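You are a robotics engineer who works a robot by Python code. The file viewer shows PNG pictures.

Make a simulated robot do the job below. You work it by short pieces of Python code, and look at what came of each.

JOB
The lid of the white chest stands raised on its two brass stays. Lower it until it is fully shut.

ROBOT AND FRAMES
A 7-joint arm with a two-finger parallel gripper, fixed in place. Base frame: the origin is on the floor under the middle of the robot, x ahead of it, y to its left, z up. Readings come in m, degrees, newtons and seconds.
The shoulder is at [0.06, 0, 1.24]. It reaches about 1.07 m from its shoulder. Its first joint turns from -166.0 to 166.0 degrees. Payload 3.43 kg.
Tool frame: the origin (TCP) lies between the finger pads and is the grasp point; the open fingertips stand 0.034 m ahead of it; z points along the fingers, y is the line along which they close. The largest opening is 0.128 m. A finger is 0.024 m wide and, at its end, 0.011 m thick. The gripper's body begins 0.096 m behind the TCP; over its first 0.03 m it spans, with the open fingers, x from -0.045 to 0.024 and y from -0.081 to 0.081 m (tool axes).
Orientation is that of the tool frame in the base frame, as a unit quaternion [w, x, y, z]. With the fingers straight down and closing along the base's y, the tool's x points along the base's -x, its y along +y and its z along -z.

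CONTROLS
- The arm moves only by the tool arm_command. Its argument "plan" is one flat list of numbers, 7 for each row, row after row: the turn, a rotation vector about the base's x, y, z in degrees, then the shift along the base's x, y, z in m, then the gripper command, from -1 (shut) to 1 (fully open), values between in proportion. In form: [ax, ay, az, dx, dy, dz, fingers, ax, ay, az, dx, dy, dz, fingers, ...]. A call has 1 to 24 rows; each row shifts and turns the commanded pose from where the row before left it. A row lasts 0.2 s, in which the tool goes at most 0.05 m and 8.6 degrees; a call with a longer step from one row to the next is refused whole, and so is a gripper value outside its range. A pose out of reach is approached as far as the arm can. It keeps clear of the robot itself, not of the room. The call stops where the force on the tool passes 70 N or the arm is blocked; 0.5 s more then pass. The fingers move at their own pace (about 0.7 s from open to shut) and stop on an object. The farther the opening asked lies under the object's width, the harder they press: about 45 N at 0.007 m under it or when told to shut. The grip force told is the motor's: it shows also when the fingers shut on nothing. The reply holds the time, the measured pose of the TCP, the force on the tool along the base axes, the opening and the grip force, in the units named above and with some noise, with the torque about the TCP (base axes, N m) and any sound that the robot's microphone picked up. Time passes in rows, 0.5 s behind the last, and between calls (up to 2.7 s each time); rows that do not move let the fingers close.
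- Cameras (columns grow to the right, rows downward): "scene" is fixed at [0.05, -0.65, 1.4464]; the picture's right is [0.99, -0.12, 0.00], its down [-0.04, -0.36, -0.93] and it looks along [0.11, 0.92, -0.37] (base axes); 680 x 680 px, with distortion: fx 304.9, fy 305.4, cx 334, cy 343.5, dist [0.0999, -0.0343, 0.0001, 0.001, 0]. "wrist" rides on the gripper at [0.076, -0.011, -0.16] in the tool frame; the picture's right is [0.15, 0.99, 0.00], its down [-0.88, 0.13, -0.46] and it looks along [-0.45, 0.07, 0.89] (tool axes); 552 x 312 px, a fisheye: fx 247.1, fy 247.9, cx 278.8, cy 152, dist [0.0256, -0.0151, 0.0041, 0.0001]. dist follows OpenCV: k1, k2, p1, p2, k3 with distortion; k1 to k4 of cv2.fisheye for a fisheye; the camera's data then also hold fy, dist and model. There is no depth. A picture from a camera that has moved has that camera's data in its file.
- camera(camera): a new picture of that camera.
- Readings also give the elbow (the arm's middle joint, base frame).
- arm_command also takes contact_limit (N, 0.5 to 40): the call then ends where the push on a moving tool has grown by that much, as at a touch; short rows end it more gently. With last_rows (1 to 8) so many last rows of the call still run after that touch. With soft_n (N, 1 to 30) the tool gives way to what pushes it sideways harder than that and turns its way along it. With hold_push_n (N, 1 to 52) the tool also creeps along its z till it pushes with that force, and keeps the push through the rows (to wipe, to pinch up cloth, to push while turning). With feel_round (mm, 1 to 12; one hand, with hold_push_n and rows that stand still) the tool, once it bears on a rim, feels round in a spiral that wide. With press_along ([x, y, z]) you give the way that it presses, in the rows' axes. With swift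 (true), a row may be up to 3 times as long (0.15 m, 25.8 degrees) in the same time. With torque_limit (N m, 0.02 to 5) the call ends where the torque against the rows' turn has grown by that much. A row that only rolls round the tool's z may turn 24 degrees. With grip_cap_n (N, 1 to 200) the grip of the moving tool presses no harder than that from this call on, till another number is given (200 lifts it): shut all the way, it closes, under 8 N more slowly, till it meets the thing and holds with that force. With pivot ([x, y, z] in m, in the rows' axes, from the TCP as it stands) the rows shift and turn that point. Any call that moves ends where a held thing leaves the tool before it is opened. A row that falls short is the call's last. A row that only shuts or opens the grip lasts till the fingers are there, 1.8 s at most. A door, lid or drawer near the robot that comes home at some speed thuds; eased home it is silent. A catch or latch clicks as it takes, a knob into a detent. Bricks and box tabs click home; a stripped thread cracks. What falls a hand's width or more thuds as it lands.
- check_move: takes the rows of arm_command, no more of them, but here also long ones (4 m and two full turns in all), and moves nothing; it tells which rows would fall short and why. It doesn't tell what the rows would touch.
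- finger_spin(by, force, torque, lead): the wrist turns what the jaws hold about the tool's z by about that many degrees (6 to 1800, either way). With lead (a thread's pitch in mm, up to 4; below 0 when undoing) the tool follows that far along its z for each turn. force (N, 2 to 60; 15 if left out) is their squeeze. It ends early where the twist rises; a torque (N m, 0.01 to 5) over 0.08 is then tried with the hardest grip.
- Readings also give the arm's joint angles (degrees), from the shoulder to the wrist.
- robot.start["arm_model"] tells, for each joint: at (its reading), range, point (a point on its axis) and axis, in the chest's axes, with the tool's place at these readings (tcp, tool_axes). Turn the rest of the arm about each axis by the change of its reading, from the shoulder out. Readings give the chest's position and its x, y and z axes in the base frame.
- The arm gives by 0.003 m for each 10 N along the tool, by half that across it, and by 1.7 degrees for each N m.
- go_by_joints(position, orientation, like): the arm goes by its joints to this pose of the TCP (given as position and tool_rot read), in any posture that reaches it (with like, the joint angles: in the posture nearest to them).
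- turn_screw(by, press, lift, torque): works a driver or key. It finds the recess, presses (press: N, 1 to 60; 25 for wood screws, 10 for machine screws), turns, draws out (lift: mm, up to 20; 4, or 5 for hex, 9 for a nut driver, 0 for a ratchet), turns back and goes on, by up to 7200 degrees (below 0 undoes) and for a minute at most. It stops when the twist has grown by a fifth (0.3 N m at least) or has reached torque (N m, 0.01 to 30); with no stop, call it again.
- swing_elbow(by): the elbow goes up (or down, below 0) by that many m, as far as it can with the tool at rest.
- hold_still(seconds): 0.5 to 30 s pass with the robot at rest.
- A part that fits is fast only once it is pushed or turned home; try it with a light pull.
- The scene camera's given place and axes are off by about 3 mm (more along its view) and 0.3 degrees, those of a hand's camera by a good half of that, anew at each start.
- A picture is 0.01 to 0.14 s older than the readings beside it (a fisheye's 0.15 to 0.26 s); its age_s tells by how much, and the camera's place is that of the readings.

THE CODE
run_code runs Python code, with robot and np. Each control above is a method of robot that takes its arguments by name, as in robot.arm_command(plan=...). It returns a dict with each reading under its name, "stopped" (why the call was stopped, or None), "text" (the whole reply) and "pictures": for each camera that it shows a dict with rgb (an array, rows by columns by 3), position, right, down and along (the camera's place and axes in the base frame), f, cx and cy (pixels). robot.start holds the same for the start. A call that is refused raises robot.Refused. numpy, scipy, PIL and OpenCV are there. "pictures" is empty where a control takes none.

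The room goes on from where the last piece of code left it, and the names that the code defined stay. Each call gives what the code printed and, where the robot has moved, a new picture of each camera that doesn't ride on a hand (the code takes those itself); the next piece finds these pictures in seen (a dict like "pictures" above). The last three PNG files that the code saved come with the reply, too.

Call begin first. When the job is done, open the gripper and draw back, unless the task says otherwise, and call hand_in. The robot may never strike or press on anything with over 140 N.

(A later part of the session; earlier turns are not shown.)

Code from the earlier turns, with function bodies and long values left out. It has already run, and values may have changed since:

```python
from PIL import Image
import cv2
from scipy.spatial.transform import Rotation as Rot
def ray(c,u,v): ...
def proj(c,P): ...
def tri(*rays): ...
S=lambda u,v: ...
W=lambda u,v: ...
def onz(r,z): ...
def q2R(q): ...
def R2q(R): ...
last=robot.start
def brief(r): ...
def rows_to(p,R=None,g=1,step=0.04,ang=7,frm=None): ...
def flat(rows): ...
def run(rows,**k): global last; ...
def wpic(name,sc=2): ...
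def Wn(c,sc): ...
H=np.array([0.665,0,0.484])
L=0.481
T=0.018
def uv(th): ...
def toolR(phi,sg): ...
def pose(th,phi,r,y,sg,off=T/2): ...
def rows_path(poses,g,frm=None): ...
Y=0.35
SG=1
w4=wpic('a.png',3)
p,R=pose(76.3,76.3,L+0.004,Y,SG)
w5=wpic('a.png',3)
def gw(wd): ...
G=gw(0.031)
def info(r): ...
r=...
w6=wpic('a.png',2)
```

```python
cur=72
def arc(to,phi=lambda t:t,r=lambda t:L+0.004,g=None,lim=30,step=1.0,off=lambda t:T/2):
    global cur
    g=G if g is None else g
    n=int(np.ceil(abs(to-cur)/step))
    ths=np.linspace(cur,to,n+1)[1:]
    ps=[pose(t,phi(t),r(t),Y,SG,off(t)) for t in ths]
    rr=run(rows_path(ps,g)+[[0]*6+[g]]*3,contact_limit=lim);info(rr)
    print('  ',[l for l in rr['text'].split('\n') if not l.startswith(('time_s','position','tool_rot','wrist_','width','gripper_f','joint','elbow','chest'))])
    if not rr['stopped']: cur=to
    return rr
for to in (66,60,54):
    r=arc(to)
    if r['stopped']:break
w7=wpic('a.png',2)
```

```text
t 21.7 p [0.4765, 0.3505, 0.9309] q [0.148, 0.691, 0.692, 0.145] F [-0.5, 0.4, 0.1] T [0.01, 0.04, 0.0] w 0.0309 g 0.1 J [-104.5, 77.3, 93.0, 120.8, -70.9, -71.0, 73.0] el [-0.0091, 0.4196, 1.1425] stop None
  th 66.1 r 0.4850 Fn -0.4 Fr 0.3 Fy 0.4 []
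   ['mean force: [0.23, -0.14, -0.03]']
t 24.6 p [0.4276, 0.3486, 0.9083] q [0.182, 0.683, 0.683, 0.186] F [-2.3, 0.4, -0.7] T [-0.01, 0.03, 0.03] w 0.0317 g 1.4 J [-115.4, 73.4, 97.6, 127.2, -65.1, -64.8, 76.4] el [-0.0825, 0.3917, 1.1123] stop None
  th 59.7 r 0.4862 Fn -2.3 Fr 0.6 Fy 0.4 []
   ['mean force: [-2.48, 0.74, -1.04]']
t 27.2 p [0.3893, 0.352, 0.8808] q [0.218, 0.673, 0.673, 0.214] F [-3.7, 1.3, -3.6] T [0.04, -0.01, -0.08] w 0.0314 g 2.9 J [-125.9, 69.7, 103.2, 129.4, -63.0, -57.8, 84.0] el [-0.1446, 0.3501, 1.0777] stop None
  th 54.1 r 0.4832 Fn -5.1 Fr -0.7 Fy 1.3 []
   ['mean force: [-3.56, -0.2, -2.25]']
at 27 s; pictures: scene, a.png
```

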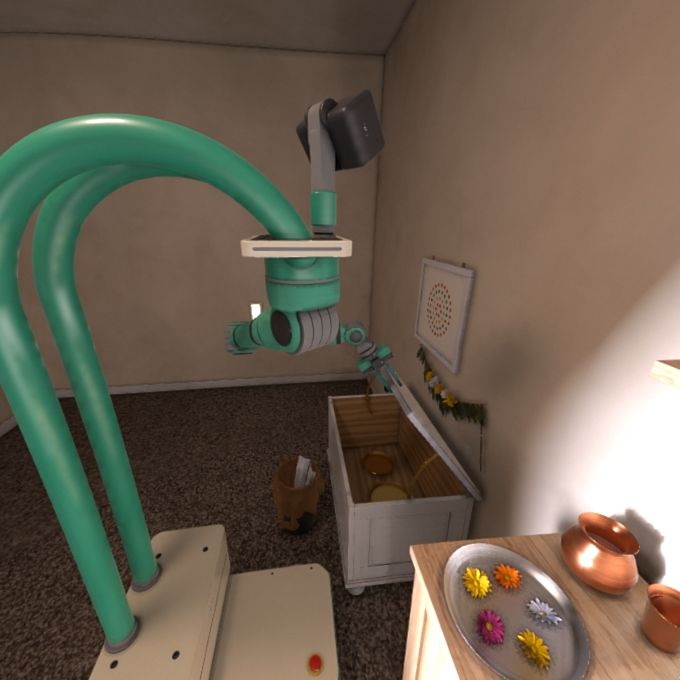

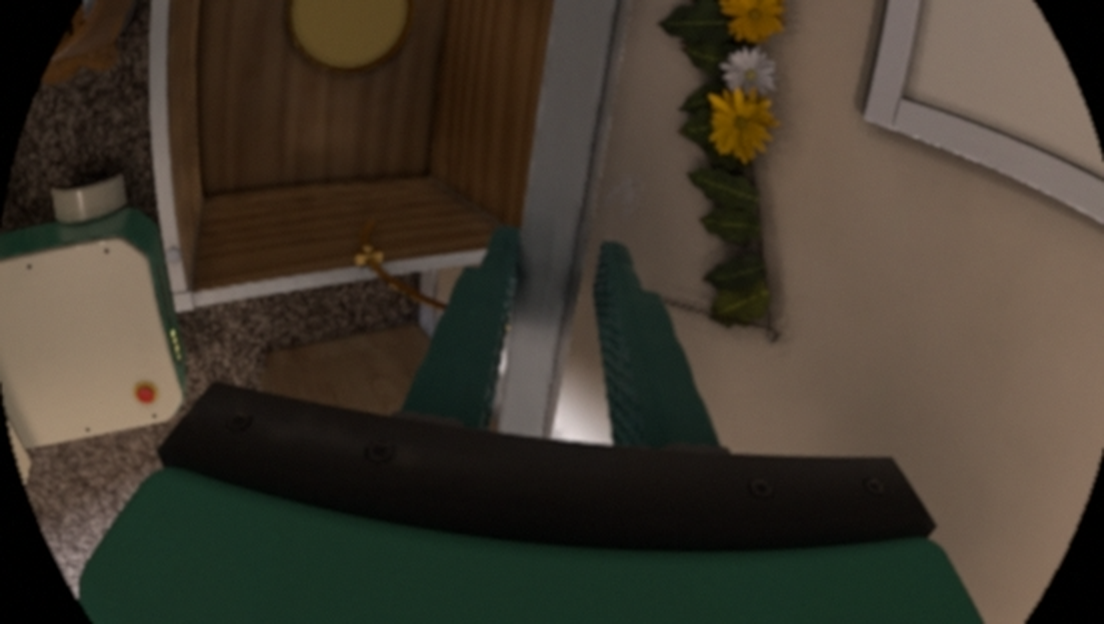

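```python
def cpose(th,phi,e,wd,y=None):
    u,n=uv(th);E=H+L*u;E[1]=Y if y is None else y
    up,np_=uv(phi)
    return E-(e-0.034)*up+wd/2*np_, toolR(phi,SG)
PH=lambda t: t if t>=40 else 20+t/2
print(robot.check_move(plan=flat(rows_path([cpose(t,PH(t),0.03 if t>8 else 0.012,0.04) for t in (50,45,40,35,30,25,20,15,10,5,2,0,-2)],G)))['text'])
def estate(r):
    R=q2R(r['tool_rot']).as_matrix();p=np.array(r['position'])
    tip=p+0.034*R[:,2]-r['width']/2*R[:,1]
    return tip
def carc(to,e0,e1,w0,w1,lim=20,step=1.0,still=3):
    global cur
    n=int(np.ceil(abs(to-cur)/step));fs=np.linspace(0,1,n+1)[1:]
    ps=[cpose(cur+(to-cur)*f,PH(cur+(to-cur)*f),e0+(e1-e0)*f,w0+(w1-w0)*f) for f in fs]
    rows=rows_path(ps,0)
    for row,f in zip(rows,fs): row[6]=gw(w0+(w1-w0)*f)
    rr=run(rows+[[0]*6+[gw(w1)]]*still,contact_limit=lim)
    print('   tip',estate(rr).round(4),[l for l in rr['text'].split('\n') if not l.startswith(('time_s','position','tool_rot','wrist_','width','gripper_f','joint','elbow','chest'))])
    if not rr['stopped']: cur=to
    return rr
cur=53.3
r=carc(46,0.03,0.03,0.031,0.031)
if not r['stopped']: r=carc(39,0.03,0.03,0.031,0.031)
if not r['stopped']: r=carc(30,0.03,0.03,0.031,0.031)
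w8=wpic('a.png',3)
```

```text
every row is in reach
t 30.5 p [0.338, 0.3493, 0.8419] q [0.265, 0.655, 0.655, 0.267] F [-3.1, -0.4, -5.2] T [0.05, 0.01, -0.04] w 0.0319 g 2.8 J [-140.1, 66.6, 113.0, 129.8, -62.7, -44.8, 97.3] el [-0.2156, 0.2812, 1.0515] stop None
   tip [0.3503 0.3494 0.8064] ['mean force: [-3.53, 0.14, -4.74]']
t 33.6 p [0.2979, 0.3489, 0.8014] q [0.3, 0.639, 0.641, 0.302] F [-3.8, 0.4, -6.9] T [0.03, 0.04, 0.02] w 0.0323 g 3.4 J [-148.0, 67.4, 122.0, 125.7, -70.5, -31.7, 113.4] el [-0.256, 0.2349, 1.0535] stop None
   tip [0.3138 0.349  0.7673] ['mean force: [-3.89, 1.14, -7.35]']
t 37.4 p [0.2533, 0.3514, 0.7387] q [0.327, 0.627, 0.628, 0.326] F [-3.2, -1.4, -9.3] T [0.13, 0.04, -0.02] w 0.0322 g 5.4 J [-154.2, 65.4, 129.5, 116.7, -93.7, -24.5, 145.5] el [-0.2731, 0.1975, 1.0382] stop None
   tip [0.2719 0.3513 0.706 ] ['mean force: [-4.05, -0.16, -9.37]']
at 37 s; pictures: scene, a.png
```

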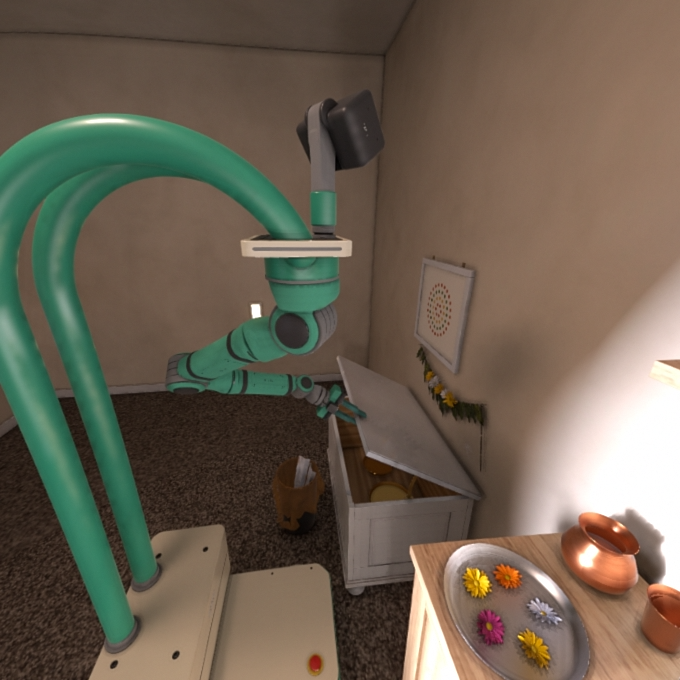

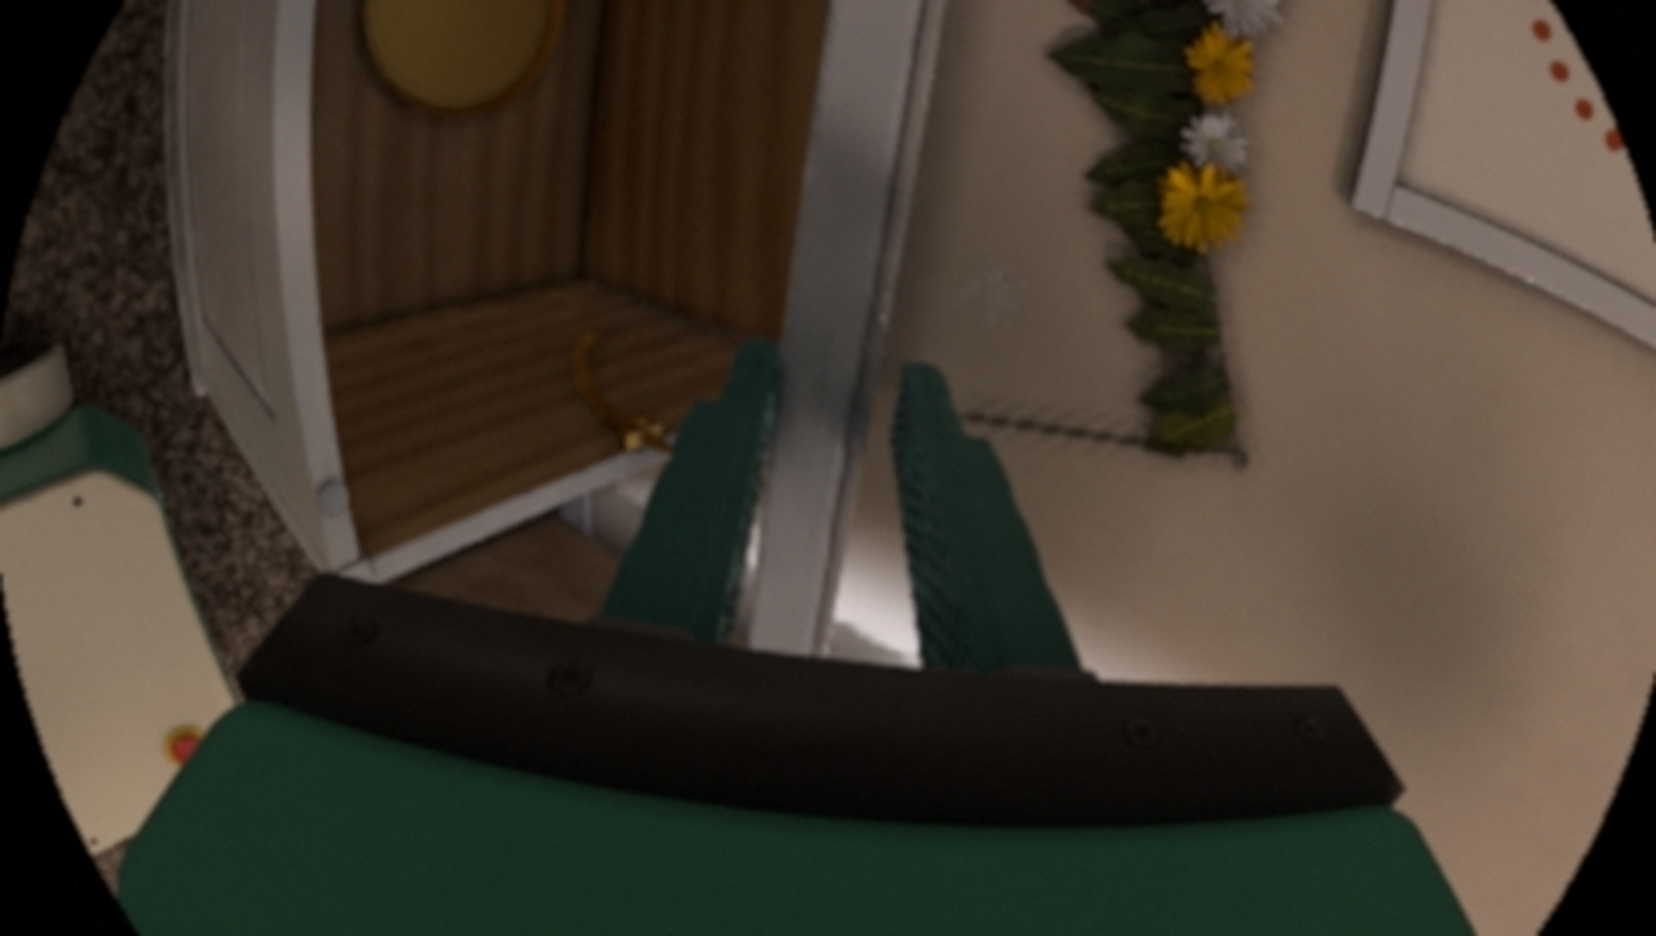

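```python
am=robot.start['arm_model'];C0=np.array([0.0597,0.0004,1.2397])
def fk(J):
    Rt=np.eye(3);t=np.zeros(3);pts=[]
    for i in range(7):
        a=np.array(am['axis'][i]);a=a/np.linalg.norm(a);p=np.array(am['point'][i])
        pts.append(Rt@p+t+C0)
        Ri=Rot.from_rotvec(a*np.radians(J[i]-am['at'][i])).as_matrix()
        t=t+Rt@(p-Ri@p);Rt=Rt@Ri
    return Rt@np.array(am['tcp'])+t+C0, Rt@np.array(am['tool_axes']).T, pts
print(fk(last['joint angles'])[:2],q2R(last['tool_rot']).as_matrix())
from scipy.optimize import least_squares
def ik(p,R,J0,j3=None):
    def f(J):
        pp,RR,_=fk(J)
        e=list((pp-p)*1000)+list(Rot.from_matrix(RR@R.as_matrix().T).as_rotvec(degrees=True)*5)
        e+=list((J-J0)*0.002)
        if j3 is not None:e.append(J[2]-j3)
        return e
    o=least_squares(f,J0);return o.x,o.cost
for j3 in (130,115,100,90):
    J=np.array(last['joint angles'],float)
    print('j3',j3)
    for t in (30,25,20,15,10,5,0,-2):
        J,c=ik(*cpose(t,PH(t),0.02,0.035),J,j3);print(t,J.round(0),round(c,2),fk(J)[2][3].round(2))
ths=list(np.arange(28.5,-2.1,-1.5))
print(robot.check_move(plan=flat(rows_path([cpose(t,PH(t),0.03 if t>8 else 0.012,0.036) for t in ths],G)))['text'])
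print(last['text'])
```

```text
(array([0.25321675, 0.35132323, 0.73900586]), array([[ 1.68240934e-03,  5.73330954e-01,  8.19322249e-01],
       [ 9.99998434e-01, -2.35840762e-04, -1.88837926e-03],
       [-8.89436699e-04,  8.19324143e-01, -5.73330173e-01]])) [[-6.01568074e-04  5.73895943e-01  8.18928010e-01]
 [ 9.99998001e-01  1.90663104e-03 -6.01568074e-04]
 [-1.90663104e-03  8.18926011e-01 -5.73895943e-01]]
j3 130
30 [-154.   67.  130.  118.  -95.  -23.  146.] 0.0 [-0.28  0.2   1.05]
25 [-161.   60.  130.  112. -103.  -30.  162.] 0.0 [-0.27  0.15  1.  ]
20 [-167.   54.  130.  104. -109.  -37.  175.] 0.0 [-0.26  0.11  0.96]
15 [-169.   49.  130.   96. -115.  -42.  187.] 0.0 [-0.24  0.09  0.94]
10 [-169.   45.  130.   86. -123.  -45.  199.] 0.0 [-0.22  0.09  0.92]
5 [-165.   43.  130.   75. -133.  -49.  211.] 0.0 [-0.2  0.1  0.9]
0 [-157.   40.  130.   62. -146.  -53.  224.] 0.0 [-0.17  0.13  0.89]
-2 [-153.   39.  130.   55. -153.  -56.  230.] 0.0 [-0.15  0.14  0.89]
j3 115
30 [-183.   33.  119.  118.  -76.  -68.  151.] 7.31 [-0.16  0.02  0.87]
25 [-187.   33.  121.  111.  -81.  -67.  161.] 20.23 [-0.16  0.01  0.86]
20 [-191.   31.  122.  104.  -85.  -68.  171.] 28.79 [-0.15 -0.    0.86]
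15 [-194.   27.  122.   95.  -87.  -71.  180.] 27.05 [-0.12 -0.01  0.84]
10 [-196.   23.  120.   86.  -88.  -75.  190.] 13.06 [-0.09 -0.01  0.83]
5 [-191.   20.  115.   75.  -91.  -75.  199.] 0.0 [-0.08  0.01  0.83]
0 [-171.   28.  115.   62. -115.  -65.  212.] 0.0 [-0.12  0.07  0.85]
-2 [-164.   29.  115.   55. -124.  -64.  218.] 0.0 [-0.12  0.09  0.85]
j3 100
30 [-183.   32.  117.  117.  -75.  -70.  151.] 164.74 [-0.16  0.03  0.86]
25 [-187.   32.  120.  111.  -80.  -69.  161.] 214.8 [-0.15  0.01  0.86]
20 [-191.   30.  121.  103.  -84.  -70.  171.] 240.19 [-0.14 -0.    0.85]
15 [-194.   26.  120.   95.  -86.  -73.  181.] 231.86 [-0.12 -0.01  0.84]
10 [-196.   20.  117.   84.  -86.  -78.  190.] 177.4 [-0.08 -0.    0.83]
5 [-198.   12.  108.   73.  -80.  -86.  200.] 64.91 [-0.03  0.01  0.81]
0 [-183.   14.  100.   62.  -89.  -81.  209.] 0.0 [-0.04  0.04  0.82]
-2 [-171.   19.  100.   55. -101.  -75.  214.] 0.0 [-0.07  0.06  0.83]
j3 90
30 [-183.   31.  116.  117.  -75.  -72.  151.] 382.98 [-0.15  0.03  0.86]
25 [-187.   31.  119.  110.  -80.  -71.  161.] 458.4 [-0.15  0.01  0.86]
20 [-191.   29.  120.  103.  -84.  -72.  171.] 494.2 [-0.13 -0.    0.85]
15 [-194.   25.  119.   94.  -86.  -75.  181.] 478.24 [-0.11 -0.    0.84]
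10 [-196.   18.  115.   83.  -84.  -81.  191.] 386.25 [-0.07  0.    0.82]
5 [-198.   -0.   90.   70.  -63. -100.  206.] 151.17 [0.05 0.04 0.81]
0 [-212.   -7.   90.   62.  -50. -103.  217.] 0.0 [0.08 0.06 0.81]
-2 [-225.  -13.   90.   55.  -37. -106.  225.] 0.0 [0.1  0.1  0.82]
would fall short: row 7, 8, 9, 10, 11, 12, 13, 14, 15, 16, 17, 18, 19, 20, 21 (row 7: joint 1, 7 at its end (1 is at the shoulder); short by 0.008 m and 1.0 degrees; another posture of the arm reaches the last pose)
time_s: 37.4
position: [0.2533, 0.3514, 0.7387]
tool_rot: [0.327, 0.627, 0.628, 0.326]
wrist_force: [-3.2, -1.4, -9.3]
mean force: [-4.05, -0.16, -9.37]
wrist_torque: [0.13, 0.04, -0.02]
width: 0.0322
gripper_force: 5.4
joint angles: [-154.2, 65.4, 129.5, 116.7, -93.7, -24.5, 145.5]
elbow: [-0.2731, 0.1975, 1.0382]
joints allow a turn about the tool's z of: [20.0, -360.0]
chest position: [0.0595, 0.0004, 1.2398]
chest axes: [[1.0, 0.0001, 0.0002], [-0.0001, 1.0, -0.0002], [-0.0002, 0.0002, 1.0]]
at 37 s; pictures: scene
```

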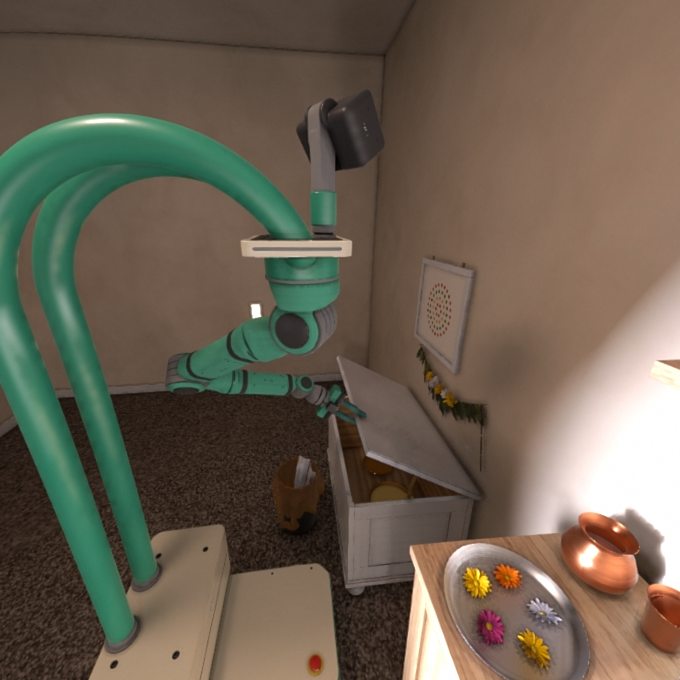

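```python
rng=np.array(am['range'])
def selfmotion(p,R,J0,n=40,ds=4):
    J0,_=ik(p,R,J0);out=[J0]
    for sgn in (1,-1):
        J=J0.copy();prev=None;lst=[]
        for k in range(n):
            Jm=np.zeros((6,7));p0,R0,_=fk(J)
            for i in range(7):
                Jd=J.copy();Jd[i]+=0.01;p1,R1_,_=fk(Jd)
                Jm[:,i]=np.r_[(p1-p0),Rot.from_matrix(R1_@R0.T).as_rotvec()]/0.01
            v=np.linalg.svd(Jm)[2][-1]
            if prev is None: v=v*np.sign(v[0])*sgn
            elif v@prev<0: v=-v
            prev=v;J,_=ik(p,R,J+v*ds);lst.append(J)
        out=out+lst if sgn==1 else lst[::-1]+out
    return np.array(out)
J=np.array(last['joint angles'],float)
for t in (30,20,10,0):
    for tt in np.arange(t+8,t-1,-2) if t<30 else [30]:
        J,_=ik(*cpose(tt,PH(tt),0.02,0.035),J)
    sm=selfmotion(*cpose(t,PH(t),0.02,0.035),J,n=18,ds=12)
    print('theta',t)
    for q in sm[8:]:
        print('  ',q.round(0),fk(q)[2][3].round(2),'OK' if np.all((q>rng[:,0])&(q<rng[:,1])) else '')
```

```text
theta 30
   [-219.   14.  135.  118.  -64.  -92.  160.] [-0.02 -0.02  0.81] 
   [-210.   16.  129.  118.  -66.  -89.  158.] [-0.04 -0.02  0.82] 
   [-201.   20.  124.  118.  -68.  -84.  156.] [-0.07 -0.01  0.82] 
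   [-194.   25.  121.  118.  -71.  -78.  154.] [-0.11 -0.    0.84] 
   [-187.   30.  119.  118.  -74.  -72.  152.] [-0.14  0.01  0.85] 
   [-181.   36.  119.  118.  -77.  -64.  150.] [-0.18  0.03  0.88] 
   [-175.   43.  120.  118.  -80.  -57.  148.] [-0.21  0.06  0.91] 
   [-170.   49.  122.  118.  -83.  -49.  146.] [-0.24  0.09  0.94] 
   [-165.   55.  124.  118.  -86.  -41.  145.] [-0.26  0.12  0.97] 
   [-160.   61.  126.  118.  -90.  -32.  145.] [-0.27  0.16  1.01] OK
   [-155.   66.  129.  118.  -94.  -25.  145.] [-0.28  0.19  1.04] OK
   [-151.   71.  132.  118. -100.  -18.  148.] [-0.28  0.22  1.07] OK
   [-147.   75.  135.  118. -107.  -13.  152.] [-0.27  0.25  1.1 ] OK
   [-145.   77.  137.  118. -115.   -9.  159.] [-0.26  0.26  1.11] OK
   [-143.   78.  138.  118. -124.   -7.  167.] [-0.26  0.27  1.12] OK
   [-142.   79.  139.  118. -132.   -6.  175.] [-0.26  0.28  1.13] 
   [-141.   80.  139.  118. -141.   -5.  183.] [-0.25  0.28  1.13] 
   [-141.   80.  140.  118. -150.   -5.  191.] [-0.25  0.29  1.14] 
   [-140.   81.  140.  118. -158.   -4.  199.] [-0.25  0.29  1.14] 
   [-140.   81.  140.  118. -167.   -4.  208.] [-0.25  0.29  1.14] 
   [-139.   82.  141.  118. -176.   -4.  216.] [-0.25  0.3   1.14] 
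   [-139.   82.  141.  118. -184.   -4.  224.] [-0.24  0.3   1.15] 
   [-139.   82.  141.  118. -193.   -4.  233.] [-0.24  0.3   1.15] 
   [-138.   83.  142.  118. -201.   -4.  241.] [-0.24  0.3   1.15] 
   [-138.   83.  142.  118. -210.   -5.  249.] [-0.24  0.31  1.16] 
   [-137.   83.  143.  118. -219.   -5.  257.] [-0.24  0.31  1.16] 
   [-136.   84.  143.  118. -227.   -6.  266.] [-0.23  0.32  1.16] 
   [-135.   85.  144.  118. -236.   -7.  274.] [-0.23  0.32  1.17] 
   [-133.   86.  145.  118. -245.   -9.  281.] [-0.22  0.33  1.18] 
theta 20
   [-238.   12.  145.  104.  -67.  -94.  177.] [ 0.01 -0.04  0.81] 
   [-229.   14.  138.  104.  -69.  -91.  176.] [-0.01 -0.04  0.81] 
   [-220.   16.  133.  104.  -72.  -87.  175.] [-0.03 -0.04  0.81] 
   [-211.   19.  128.  104.  -74.  -83.  174.] [-0.06 -0.03  0.82] 
   [-203.   23.  125.  104.  -78.  -78.  172.] [-0.09 -0.03  0.83] 
   [-195.   28.  123.  104.  -82.  -71.  171.] [-0.13 -0.01  0.85] 
   [-188.   33.  123.  104.  -87.  -64.  170.] [-0.16  0.    0.87] 
   [-182.   39.  124.  104.  -91.  -57.  170.] [-0.2   0.02  0.89] 
   [-177.   44.  126.  104.  -97.  -50.  171.] [-0.22  0.05  0.91] 
   [-171.   49.  128.  104. -103.  -43.  172.] [-0.25  0.08  0.94] 
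   [-167.   54.  130.  104. -109.  -37.  175.] [-0.26  0.11  0.96] 
   [-163.   58.  132.  104. -117.  -31.  179.] [-0.27  0.14  0.99] 
   [-159.   61.  135.  104. -125.  -27.  185.] [-0.27  0.16  1.01] 
   [-156.   64.  137.  104. -133.  -23.  191.] [-0.27  0.18  1.02] 
   [-153.   66.  138.  104. -142.  -21.  198.] [-0.27  0.2   1.04] 
   [-151.   68.  140.  104. -151.  -19.  205.] [-0.27  0.21  1.05] 
   [-149.   69.  141.  104. -160.  -18.  212.] [-0.27  0.23  1.06] 
   [-147.   71.  143.  104. -168.  -18.  220.] [-0.26  0.24  1.07] 
   [-145.   72.  144.  104. -177.  -17.  228.] [-0.26  0.25  1.07] 
   [-144.   73.  145.  104. -186.  -17.  235.] [-0.25  0.26  1.08] 
   [-142.   74.  147.  104. -195.  -18.  243.] [-0.25  0.27  1.09] 
   [-140.   75.  148.  104. -204.  -19.  251.] [-0.24  0.28  1.1 ] 
   [-138.   77.  150.  104. -213.  -20.  258.] [-0.23  0.29  1.11] 
   [-135.   78.  152.  104. -221.  -22.  265.] [-0.22  0.31  1.12] 
   [-132.   80.  154.  104. -230.  -25.  272.] [-0.21  0.32  1.13] 
   [-128.   81.  157.  104. -238.  -28.  278.] [-0.19  0.34  1.14] 
   [-124.   83.  161.  104. -246.  -33.  282.] [-0.17  0.36  1.15] 
   [-119.   85.  165.  104. -253.  -38.  286.] [-0.14  0.38  1.16] 
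   [-113.   86.  170.  104. -259.  -45.  288.] [-0.1   0.4   1.17] 
theta 10
   [-246.    8.  146.   86.  -68.  -95.  194.] [ 0.03 -0.02  0.8 ] 
   [-237.    9.  139.   86.  -70.  -93.  193.] [ 0.02 -0.02  0.81] 
   [-227.   11.  133.   86.  -72.  -91.  192.] [ 0.   -0.02  0.81] 
   [-218.   13.  127.   86.  -75.  -87.  191.] [-0.02 -0.02  0.81] 
   [-209.   16.  123.   86.  -79.  -83.  191.] [-0.04 -0.02  0.82] 
   [-201.   20.  121.   86.  -84.  -78.  190.] [-0.07 -0.01  0.82] 
   [-194.   25.  121.   86.  -90.  -72.  189.] [-0.11 -0.01  0.84] 
   [-188.   29.  122.   86.  -96.  -66.  190.] [-0.14  0.01  0.85] 
   [-182.   34.  123.   86. -103.  -60.  191.] [-0.17  0.03  0.87] 
   [-177.   39.  126.   86. -110.  -54.  193.] [-0.19  0.05  0.89] 
   [-172.   43.  128.   86. -118.  -48.  196.] [-0.21  0.07  0.9 ] 
   [-167.   47.  131.   86. -126.  -44.  200.] [-0.22  0.09  0.92] 
   [-163.   50.  134.   86. -134.  -40.  205.] [-0.23  0.12  0.94] 
   [-160.   53.  136.   86. -143.  -37.  210.] [-0.24  0.14  0.95] 
   [-156.   55.  139.   86. -152.  -35.  216.] [-0.24  0.16  0.97] 
   [-153.   58.  141.   86. -161.  -33.  223.] [-0.24  0.18  0.98] 
   [-150.   60.  143.   86. -170.  -32.  229.] [-0.24  0.2   0.99] 
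   [-147.   62.  145.   86. -179.  -32.  236.] [-0.24  0.22  1.  ] 
   [-144.   63.  148.   86. -188.  -32.  243.] [-0.23  0.24  1.01] 
   [-141.   65.  150.   86. -197.  -33.  249.] [-0.22  0.25  1.02] 
   [-138.   67.  153.   86. -206.  -34.  256.] [-0.21  0.27  1.03] 
   [-134.   68.  156.   86. -215.  -36.  262.] [-0.2   0.29  1.04] 
   [-131.   70.  159.   86. -223.  -39.  267.] [-0.19  0.31  1.05] 
   [-126.   71.  163.   86. -232.  -42.  272.] [-0.17  0.33  1.06] 
   [-121.   72.  167.   86. -240.  -47.  276.] [-0.14  0.35  1.07] 
   [-116.   73.  171.   86. -247.  -52.  280.] [-0.11  0.37  1.08] 
   [-111.   74.  176.   86. -255.  -57.  282.] [-0.08  0.38  1.08] 
   [-105.   74.  181.   86. -261.  -64.  284.] [-0.05  0.39  1.08] 
   [ -99.   74.  186.   86. -268.  -70.  284.] [-0.01  0.4   1.08] 
theta 0
   [-162.    1.   55.   61.  -65.  -95.  212.] [0.04 0.04 0.81] 
   [-170.    2.   64.   61.  -66.  -95.  212.] [0.04 0.04 0.81] 
   [-177.    2.   73.   62.  -68.  -94.  211.] [0.03 0.04 0.81] 
   [-183.    4.   82.   62.  -70.  -92.  211.] [0.02 0.04 0.81] 
   [-186.    7.   89.   62.  -76.  -89.  210.] [0.   0.04 0.81] 
   [-185.   11.   96.   62.  -83.  -85.  209.] [-0.02  0.03  0.81] 
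   [-182.   16.  101.   62.  -91.  -79.  209.] [-0.05  0.04  0.82] 
   [-178.   20.  106.   62.  -99.  -74.  209.] [-0.08  0.04  0.83] 
   [-175.   24.  111.   62. -107.  -70.  210.] [-0.1   0.05  0.84] 
   [-171.   28.  115.   62. -115.  -65.  212.] [-0.12  0.07  0.85] 
   [-167.   32.  119.   62. -123.  -61.  215.] [-0.14  0.08  0.86] 
   [-163.   35.  124.   62. -132.  -57.  218.] [-0.15  0.1   0.87] 
   [-159.   38.  128.   62. -141.  -54.  222.] [-0.16  0.12  0.88] 
   [-156.   41.  132.   62. -150.  -52.  226.] [-0.17  0.14  0.9 ] 
   [-152.   44.  135.   62. -159.  -50.  231.] [-0.17  0.16  0.91] 
   [-148.   46.  139.   62. -169.  -49.  236.] [-0.18  0.18  0.92] 
   [-145.   48.  143.   62. -178.  -49.  241.] [-0.17  0.2   0.93] 
   [-141.   50.  147.   62. -187.  -49.  246.] [-0.17  0.21  0.94] 
   [-137.   52.  151.   62. -196.  -50.  251.] [-0.16  0.23  0.95] 
   [-133.   54.  155.   62. -206.  -51.  255.] [-0.15  0.25  0.95] 
   [-129.   55.  159.   62. -215.  -53.  260.] [-0.14  0.27  0.96] 
   [-125.   56.  163.   62. -224.  -56.  264.] [-0.13  0.29  0.97] 
   [-120.   57.  168.   62. -232.  -59.  267.] [-0.11  0.3   0.97] 
   [-116.   58.  173.   62. -241.  -63.  270.] [-0.09  0.32  0.98] 
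   [-111.   58.  178.   62. -249.  -67.  272.] [-0.06  0.33  0.98] 
   [-106.   58.  183.   62. -257.  -72.  274.] [-0.04  0.34  0.98] 
   [-100.   58.  189.   62. -265.  -77.  275.] [-0.01  0.34  0.98] 
   [ -95.   57.  194.   62. -273.  -82.  275.] [0.02 0.34 0.97] 
   [ -90.   56.  199.   62. -281.  -87.  274.] [0.05 0.34 0.96]
at 37 s; pictures: none, as the robot has not moved
```

```python
def track(poses,J0):
    J=np.array(J0,float);out=[]
    mid=rng.mean(1);half=(rng[:,1]-rng[:,0])/2
    for p,R in poses:
        Jp=J.copy()
        def f(Jx):
            pp,RR,_=fk(Jx)
            return np.r_[(pp-p)*1000,Rot.from_matrix(RR@R.as_matrix().T).as_rotvec(degrees=True)*5,(Jx-Jp)*0.01,np.maximum(0,np.abs(Jx-mid)-half+15)*0.02]
        J=least_squares(f,J).x;out.append(J)
    return np.array(out)
for pe in (35,42,50,58):
    ph=lambda t:35+(pe-35)*min(1,(30-t)/14)
    ths=list(np.arange(28.5,-2.1,-1.5))
    ps=[cpose(t,ph(t),0.025,0.06) for t in ths]
    print(pe,robot.check_move(plan=flat(rows_path(ps,G)))['text'])
    print(track(ps,last['joint angles'])[::4].round(0))
```

```text
35 would fall short: row 13, 15, 17, 19, 21 (row 13: joint 1, 7 at its end (1 is at the shoulder); short by 0.014 m and 1.0 degrees; another posture of the arm reaches the last pose)
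[[-152.   68.  131.  117.  -95.  -21.  145.]
 [-154.   65.  134.  111. -106.  -22.  161.]
 [-160.   58.  133.  104. -107.  -29.  170.]
 [-163.   52.  132.   96. -108.  -34.  178.]
 [-166.   45.  131.   87. -108.  -39.  186.]
 [-166.   38.  127.   77. -108.  -44.  193.]]
42 would fall short: row 20 (row 20: joint 1, 7 at its end (1 is at the shoulder); short by 0.014 m and 1.0 degrees; another posture of the arm reaches the last pose)
[[-152.   69.  131.  118.  -93.  -21.  143.]
 [-151.   68.  134.  113.  -96.  -19.  147.]
 [-151.   65.  136.  108.  -94.  -21.  150.]
 [-154.   59.  136.  100. -100.  -24.  162.]
 [-157.   52.  135.   92. -102.  -29.  172.]
 [-159.   44.  132.   82. -103.  -34.  181.]]
50 every row is in reach
[[-151.   69.  131.  118.  -90.  -21.  139.]
 [-149.   69.  133.  115.  -81.  -22.  132.]
 [-150.   65.  134.  111.  -72.  -28.  127.]
 [-150.   61.  135.  104.  -76.  -27.  136.]
 [-151.   56.  136.   96.  -82.  -26.  147.]
 [-151.   50.  136.   87.  -88.  -26.  158.]]
58 every row is in reach
[[-151.   69.  130.  118.  -88.  -22.  137.]
 [-149.   68.  131.  117.  -71.  -28.  121.]
 [-146.   64.  132.  113.  -60.  -36.  113.]
 [-147.   60.  134.  107.  -61.  -35.  119.]
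 [-149.   55.  134.   99.  -63.  -34.  128.]
 [-149.   49.  134.   90.  -67.  -32.  137.]]
at 37 s; pictures: scene
```

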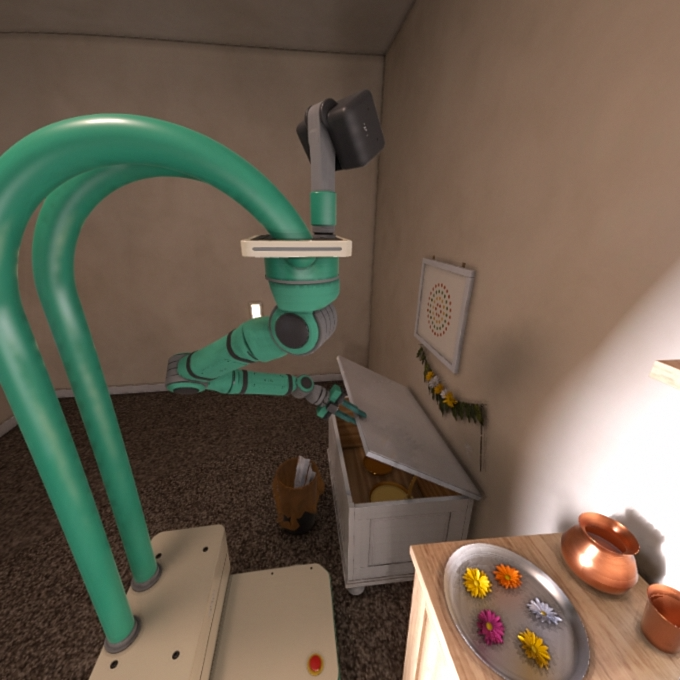

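```python
PH=lambda t:35+(51-35)*min(1,(30-t)/14)
ws=np.linspace(0.031,0.076,10)[1:]
rows=rows_path([cpose(30,35,0.03,wd) for wd in ws],0)
for row,wd in zip(rows,ws): row[6]=gw(wd)
G=gw(0.076)
r=run(rows+[[0]*6+[G]]*3);print(estate(r))
w9=wpic('a.png',2)
r=carc(23,0.03,0.03,0.076,0.076)
if not r['stopped']: r=carc(16,0.03,0.03,0.076,0.076)
w10=wpic('b.png',3);r10=r
```

```text
t 39.9 p [0.262, 0.3511, 0.7526] q [0.324, 0.629, 0.628, 0.324] F [-10.6, 0.2, -23.2] T [0.26, 0.07, -0.08] w 0.0786 g 13.1 J [-152.4, 66.7, 128.8, 118.7, -89.0, -23.6, 138.5] el [-0.2683, 0.2066, 1.0433] stop None
[0.26689751 0.35112737 0.70086506]
t 42.9 p [0.2493, 0.3503, 0.7073] q [0.282, 0.648, 0.648, 0.285] F [-8.3, 2.8, -8.4] T [-0.03, 0.09, 0.03] w 0.0776 g 5.2 J [-149.5, 67.4, 131.4, 116.4, -77.0, -24.5, 127.6] el [-0.2601, 0.2248, 1.0475] stop None
   tip [0.2479 0.3505 0.6557] ['mean force: [-8.46, 2.63, -8.74]']
t 46.4 p [0.2287, 0.3494, 0.6438] q [0.24, 0.667, 0.664, 0.237] F [-7.1, -0.9, -10.4] T [0.13, -0.08, -0.07] w 0.0775 g 6.0 J [-147.6, 64.5, 133.6, 110.8, -68.8, -28.2, 122.6] el [-0.2457, 0.2306, 1.0262] stop None
   tip [0.2204 0.3493 0.5929] ['mean force: [-6.19, -0.5, -10.64]']
at 46 s; pictures: scene, a.png, b.png
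```

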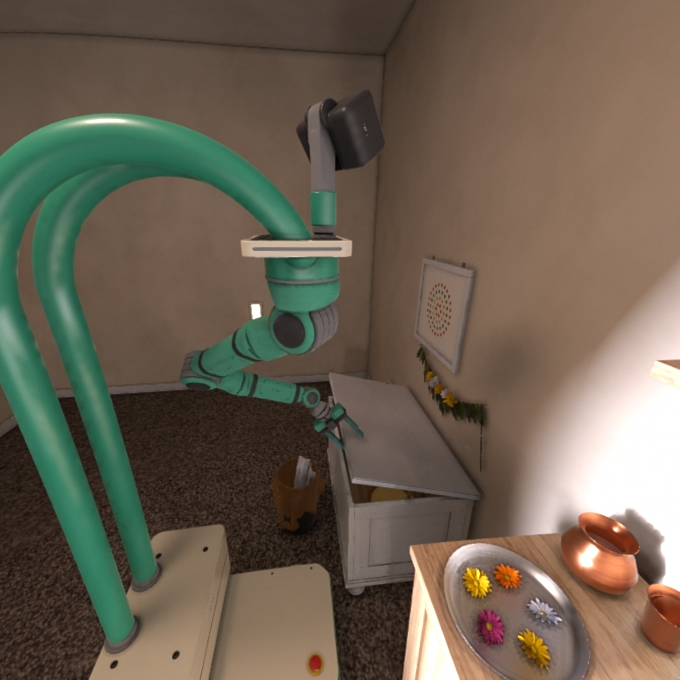

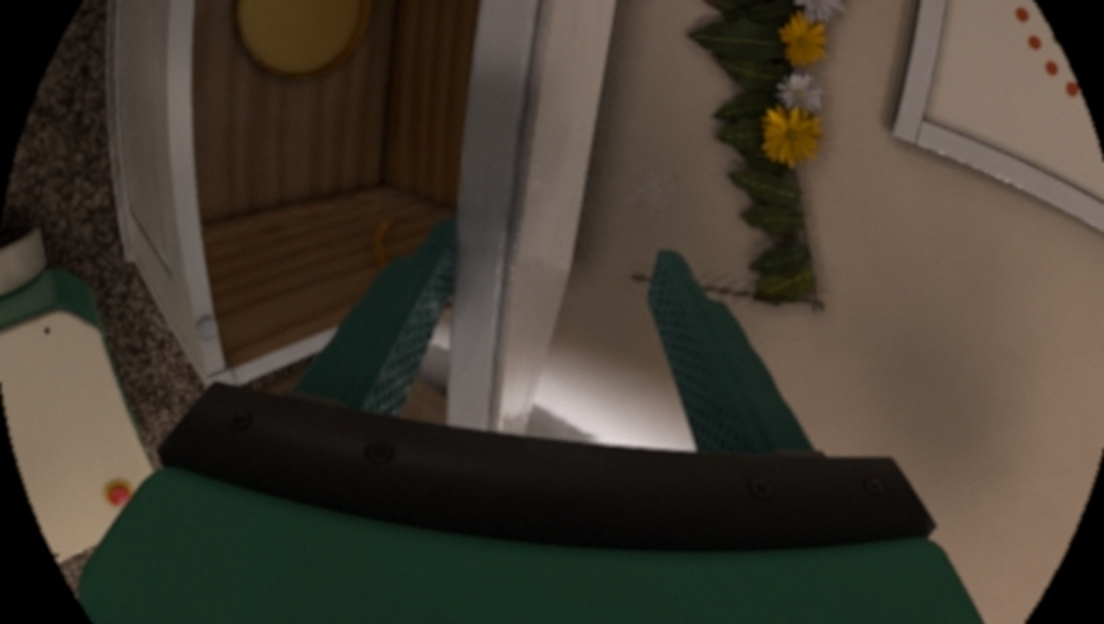

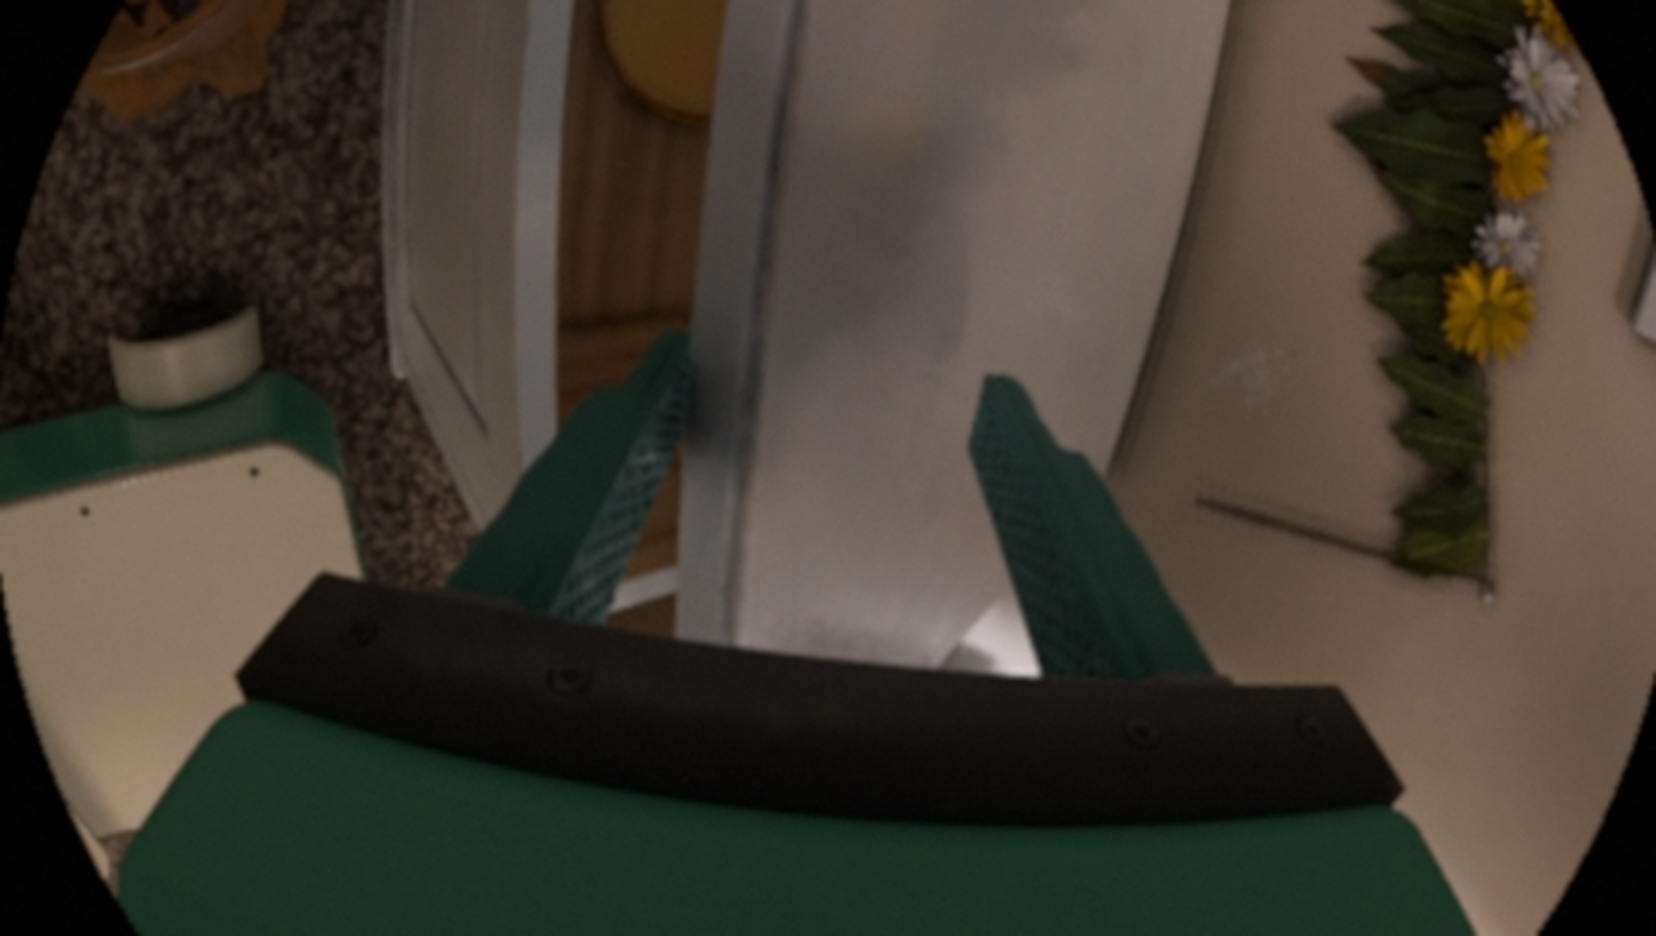

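```python
def edgepts(c,x,z,ys,sign=0,half=5):
    # subpixel horizontal edge near the projection of a line along Y
    im=cv2.GaussianBlur(c['rgb'].astype(np.float32).mean(2),(0,0),0.6);out=[]
    for (u,v) in proj(c,[[x,y,z] for y in ys]):
        vi=int(round(v));ui=int(round(u))
        if vi<2 or vi>309: continue
        row=im[vi-1:vi+2].mean(0);g=np.gradient(row)
        seg=g[ui-half:ui+half+1]*(sign if sign else 1)
        if not sign: seg=np.abs(seg)
        k=int(np.argmax(seg[1:-1]))+1
        d=(seg[k-1]-seg[k+1])/(2*(seg[k-1]-2*seg[k]+seg[k+1])+1e-9)
        out.append((ui-half+k+np.clip(d,-1,1),vi,seg[k],u))
    return np.array(out)
def line2d(c,pts):
    ds=[ray(c,u,v)[1] for u,v in pts[:,:2]]
    a=np.array([np.arctan2(d[2],d[0]) for d in ds]);m=np.median(a)
    return np.array(c['position'])[[0,2]],np.array([np.cos(m),np.sin(m)]),np.degrees(np.std(a))
def inter(ls):
    A=[];b=[]
    for o,d,_ in ls:
        n=np.array([-d[1],d[0]]);A.append(n);b.append(n@o)
    A=np.array(A);b=np.array(b);p=np.linalg.lstsq(A,b,rcond=None)[0];return p.round(4),(A@p-b).round(4)
ys=np.linspace(0.28,0.46,19)
for nm,x,sg,cs in (('outer',0.201,1,(w4,w5,w6,w7,w8,w9,w10)),('inner',0.219,-1,(w4,w5,w6,w7,w8,w9,w10))):
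    ls=[]
    for c in cs:
        e=edgepts(c,x,0.484,ys,sg,4);l=line2d(c,e);ls.append(l);print(nm,np.median(e[:,0]-e[:,3]).round(2),np.median(e[:,2]).round(1),l[0],round(l[2],2))
    print(inter(ls))
def overlay(c,r,th,name,crop=(150,40,350,230),sc=7):
    x0,y0,x1,y1=crop
    im=np.ascontiguousarray(np.array(Image.fromarray(c['rgb'][y0:y1,x0:x1]).resize(((x1-x0)*sc,(y1-y0)*sc),Image.BICUBIC)))
    im=(255*(im/255.)**0.7).astype(np.uint8)
    def dots(P,col):
        for u,v in proj(c,P): cv2.circle(im,(int((u-x0+.5)*sc),int((v-y0+.5)*sc)),2,col,-1)
    u,n=uv(th);E=H+L*u
    yy=np.arange(0.2,0.5,0.01)
    dots([[E[0],y,E[2]] for y in yy],(255,0,0));E2=E+n*T
    dots([[E2[0],y,E2[2]] for y in yy],(255,128,0))
    dots([[0.201,y,0.484] for y in yy],(0,0,255))
    R=q2R(r['tool_rot']).as_matrix();p=np.array(r['position'])
    for s_ in (-1,1):
        for xx in (-0.012,0.012):
            dots([p+R@[xx,s_*r['width']/2,zz] for zz in np.arange(0.034,-0.05,-0.01)],(255,255,0))
    Image.fromarray(im).save(name)
overlay(w10,r10,16,'a.png')
```

```text
outer 0.38 29.9 [0.4883 1.2014] 0.03
outer -0.17 27.1 [0.5095 1.1093] 0.03
outer -0.28 30.1 [0.4618 1.0964] 0.03
outer -1.24 24.3 [0.2855 1.0026] 0.04
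outer -2.49 8.7 [0.1161 0.8197] 0.02
outer -1.01 7.9 [0.1271 0.8348] 0.02
outer -2.88 6.6 [0.1187 0.7573] 0.05
(array([0.199 , 0.4802]), array([-0.0015,  0.0003,  0.0004,  0.0012,  0.0005, -0.0013,  0.0003]))
inner 0.59 27.5 [0.4883 1.2014] 0.01
inner -0.11 28.6 [0.5095 1.1093] 0.02
inner -0.29 27.3 [0.4618 1.0964] 0.03
inner -1.31 19.8 [0.2855 1.0026] 0.03
inner -3.17 22.1 [0.1161 0.8197] 0.02
inner -1.67 21.0 [0.1271 0.8348] 0.01
inner -3.46 15.6 [0.1187 0.7573] 0.18
(array([0.2167, 0.4784]), array([-0.0019,  0.0005,  0.0006,  0.0011,  0.0007, -0.0012,  0.0002]))
at 46 s; pictures: a.png
```

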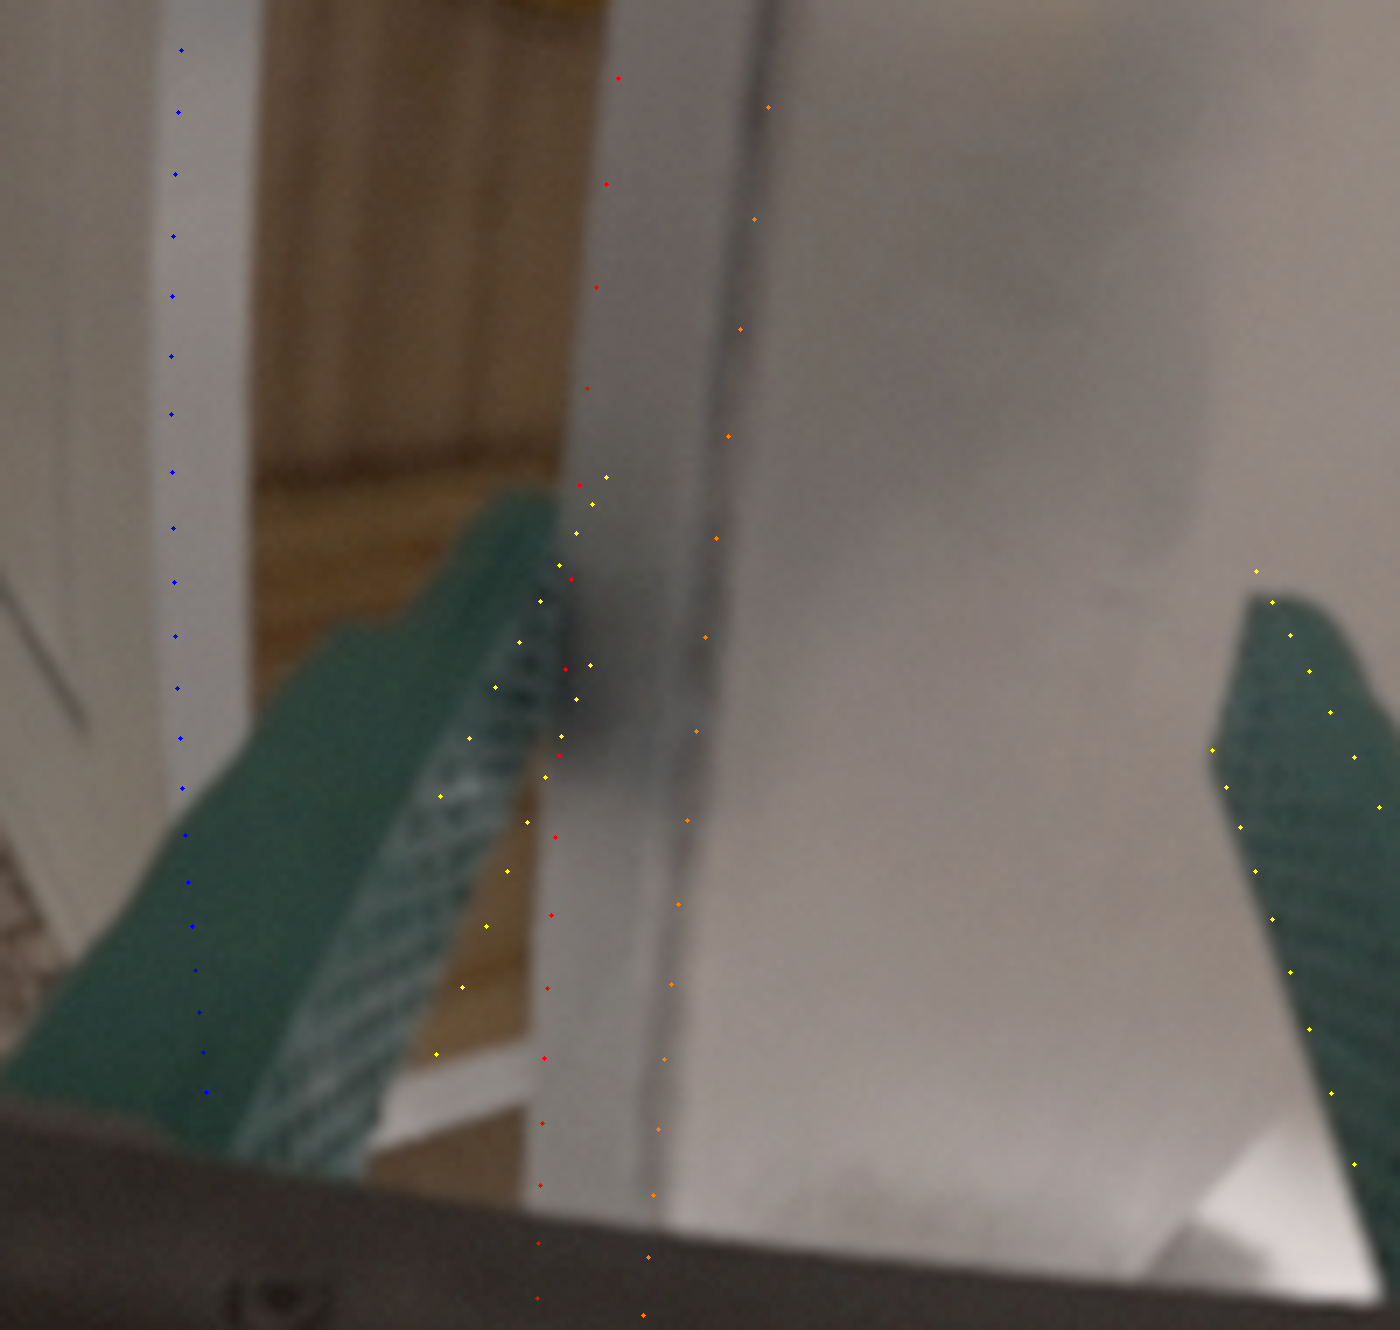

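```python
def savg(n=5):
    cs=[robot.camera(camera='scene')['pictures']['scene'] for _ in range(n)]
    c=dict(cs[0]);c['rgb']=np.mean([k['rgb'] for k in cs],0);return c
def crop(c,box,sc,name,P=None,gam=0.7):
    x0,y0,x1,y1=box
    im=cv2.resize(c['rgb'][y0:y1,x0:x1].astype(np.float32),None,fx=sc,fy=sc,interpolation=cv2.INTER_CUBIC)
    im=np.clip(im/np.percentile(im,99.5),0,1);im=np.ascontiguousarray((255*im**gam).astype(np.uint8))
    if P is not None:
        for u,v in proj(c,P): cv2.circle(im,(int((u-x0+.5)*sc),int((v-y0+.5)*sc)),3,(255,0,0),-1)
    Image.fromarray(im).save(name)
s10=savg()
u,n=uv(15.3);E=H+L*u
P=[[E[0],0.152,E[2]],[E[0]+n[0]*T,0.152,E[2]+n[2]*T],[0.199,0.171,0.481],[E[0],0.944,E[2]],[E[0]+n[0]*T,0.944,E[2]+n[2]*T],[0.199,0.926,0.481],[0.665,0.171,0.484]]
crop(s10,(325,425,385,520),14,'a.png',P)
crop(s10,(315,360,365,410),14,'b.png',P)
crop(s10,(440,470,500,520),14,'c.png',P)
```

```text
at 46 s; pictures: a.png, b.png, c.png
```

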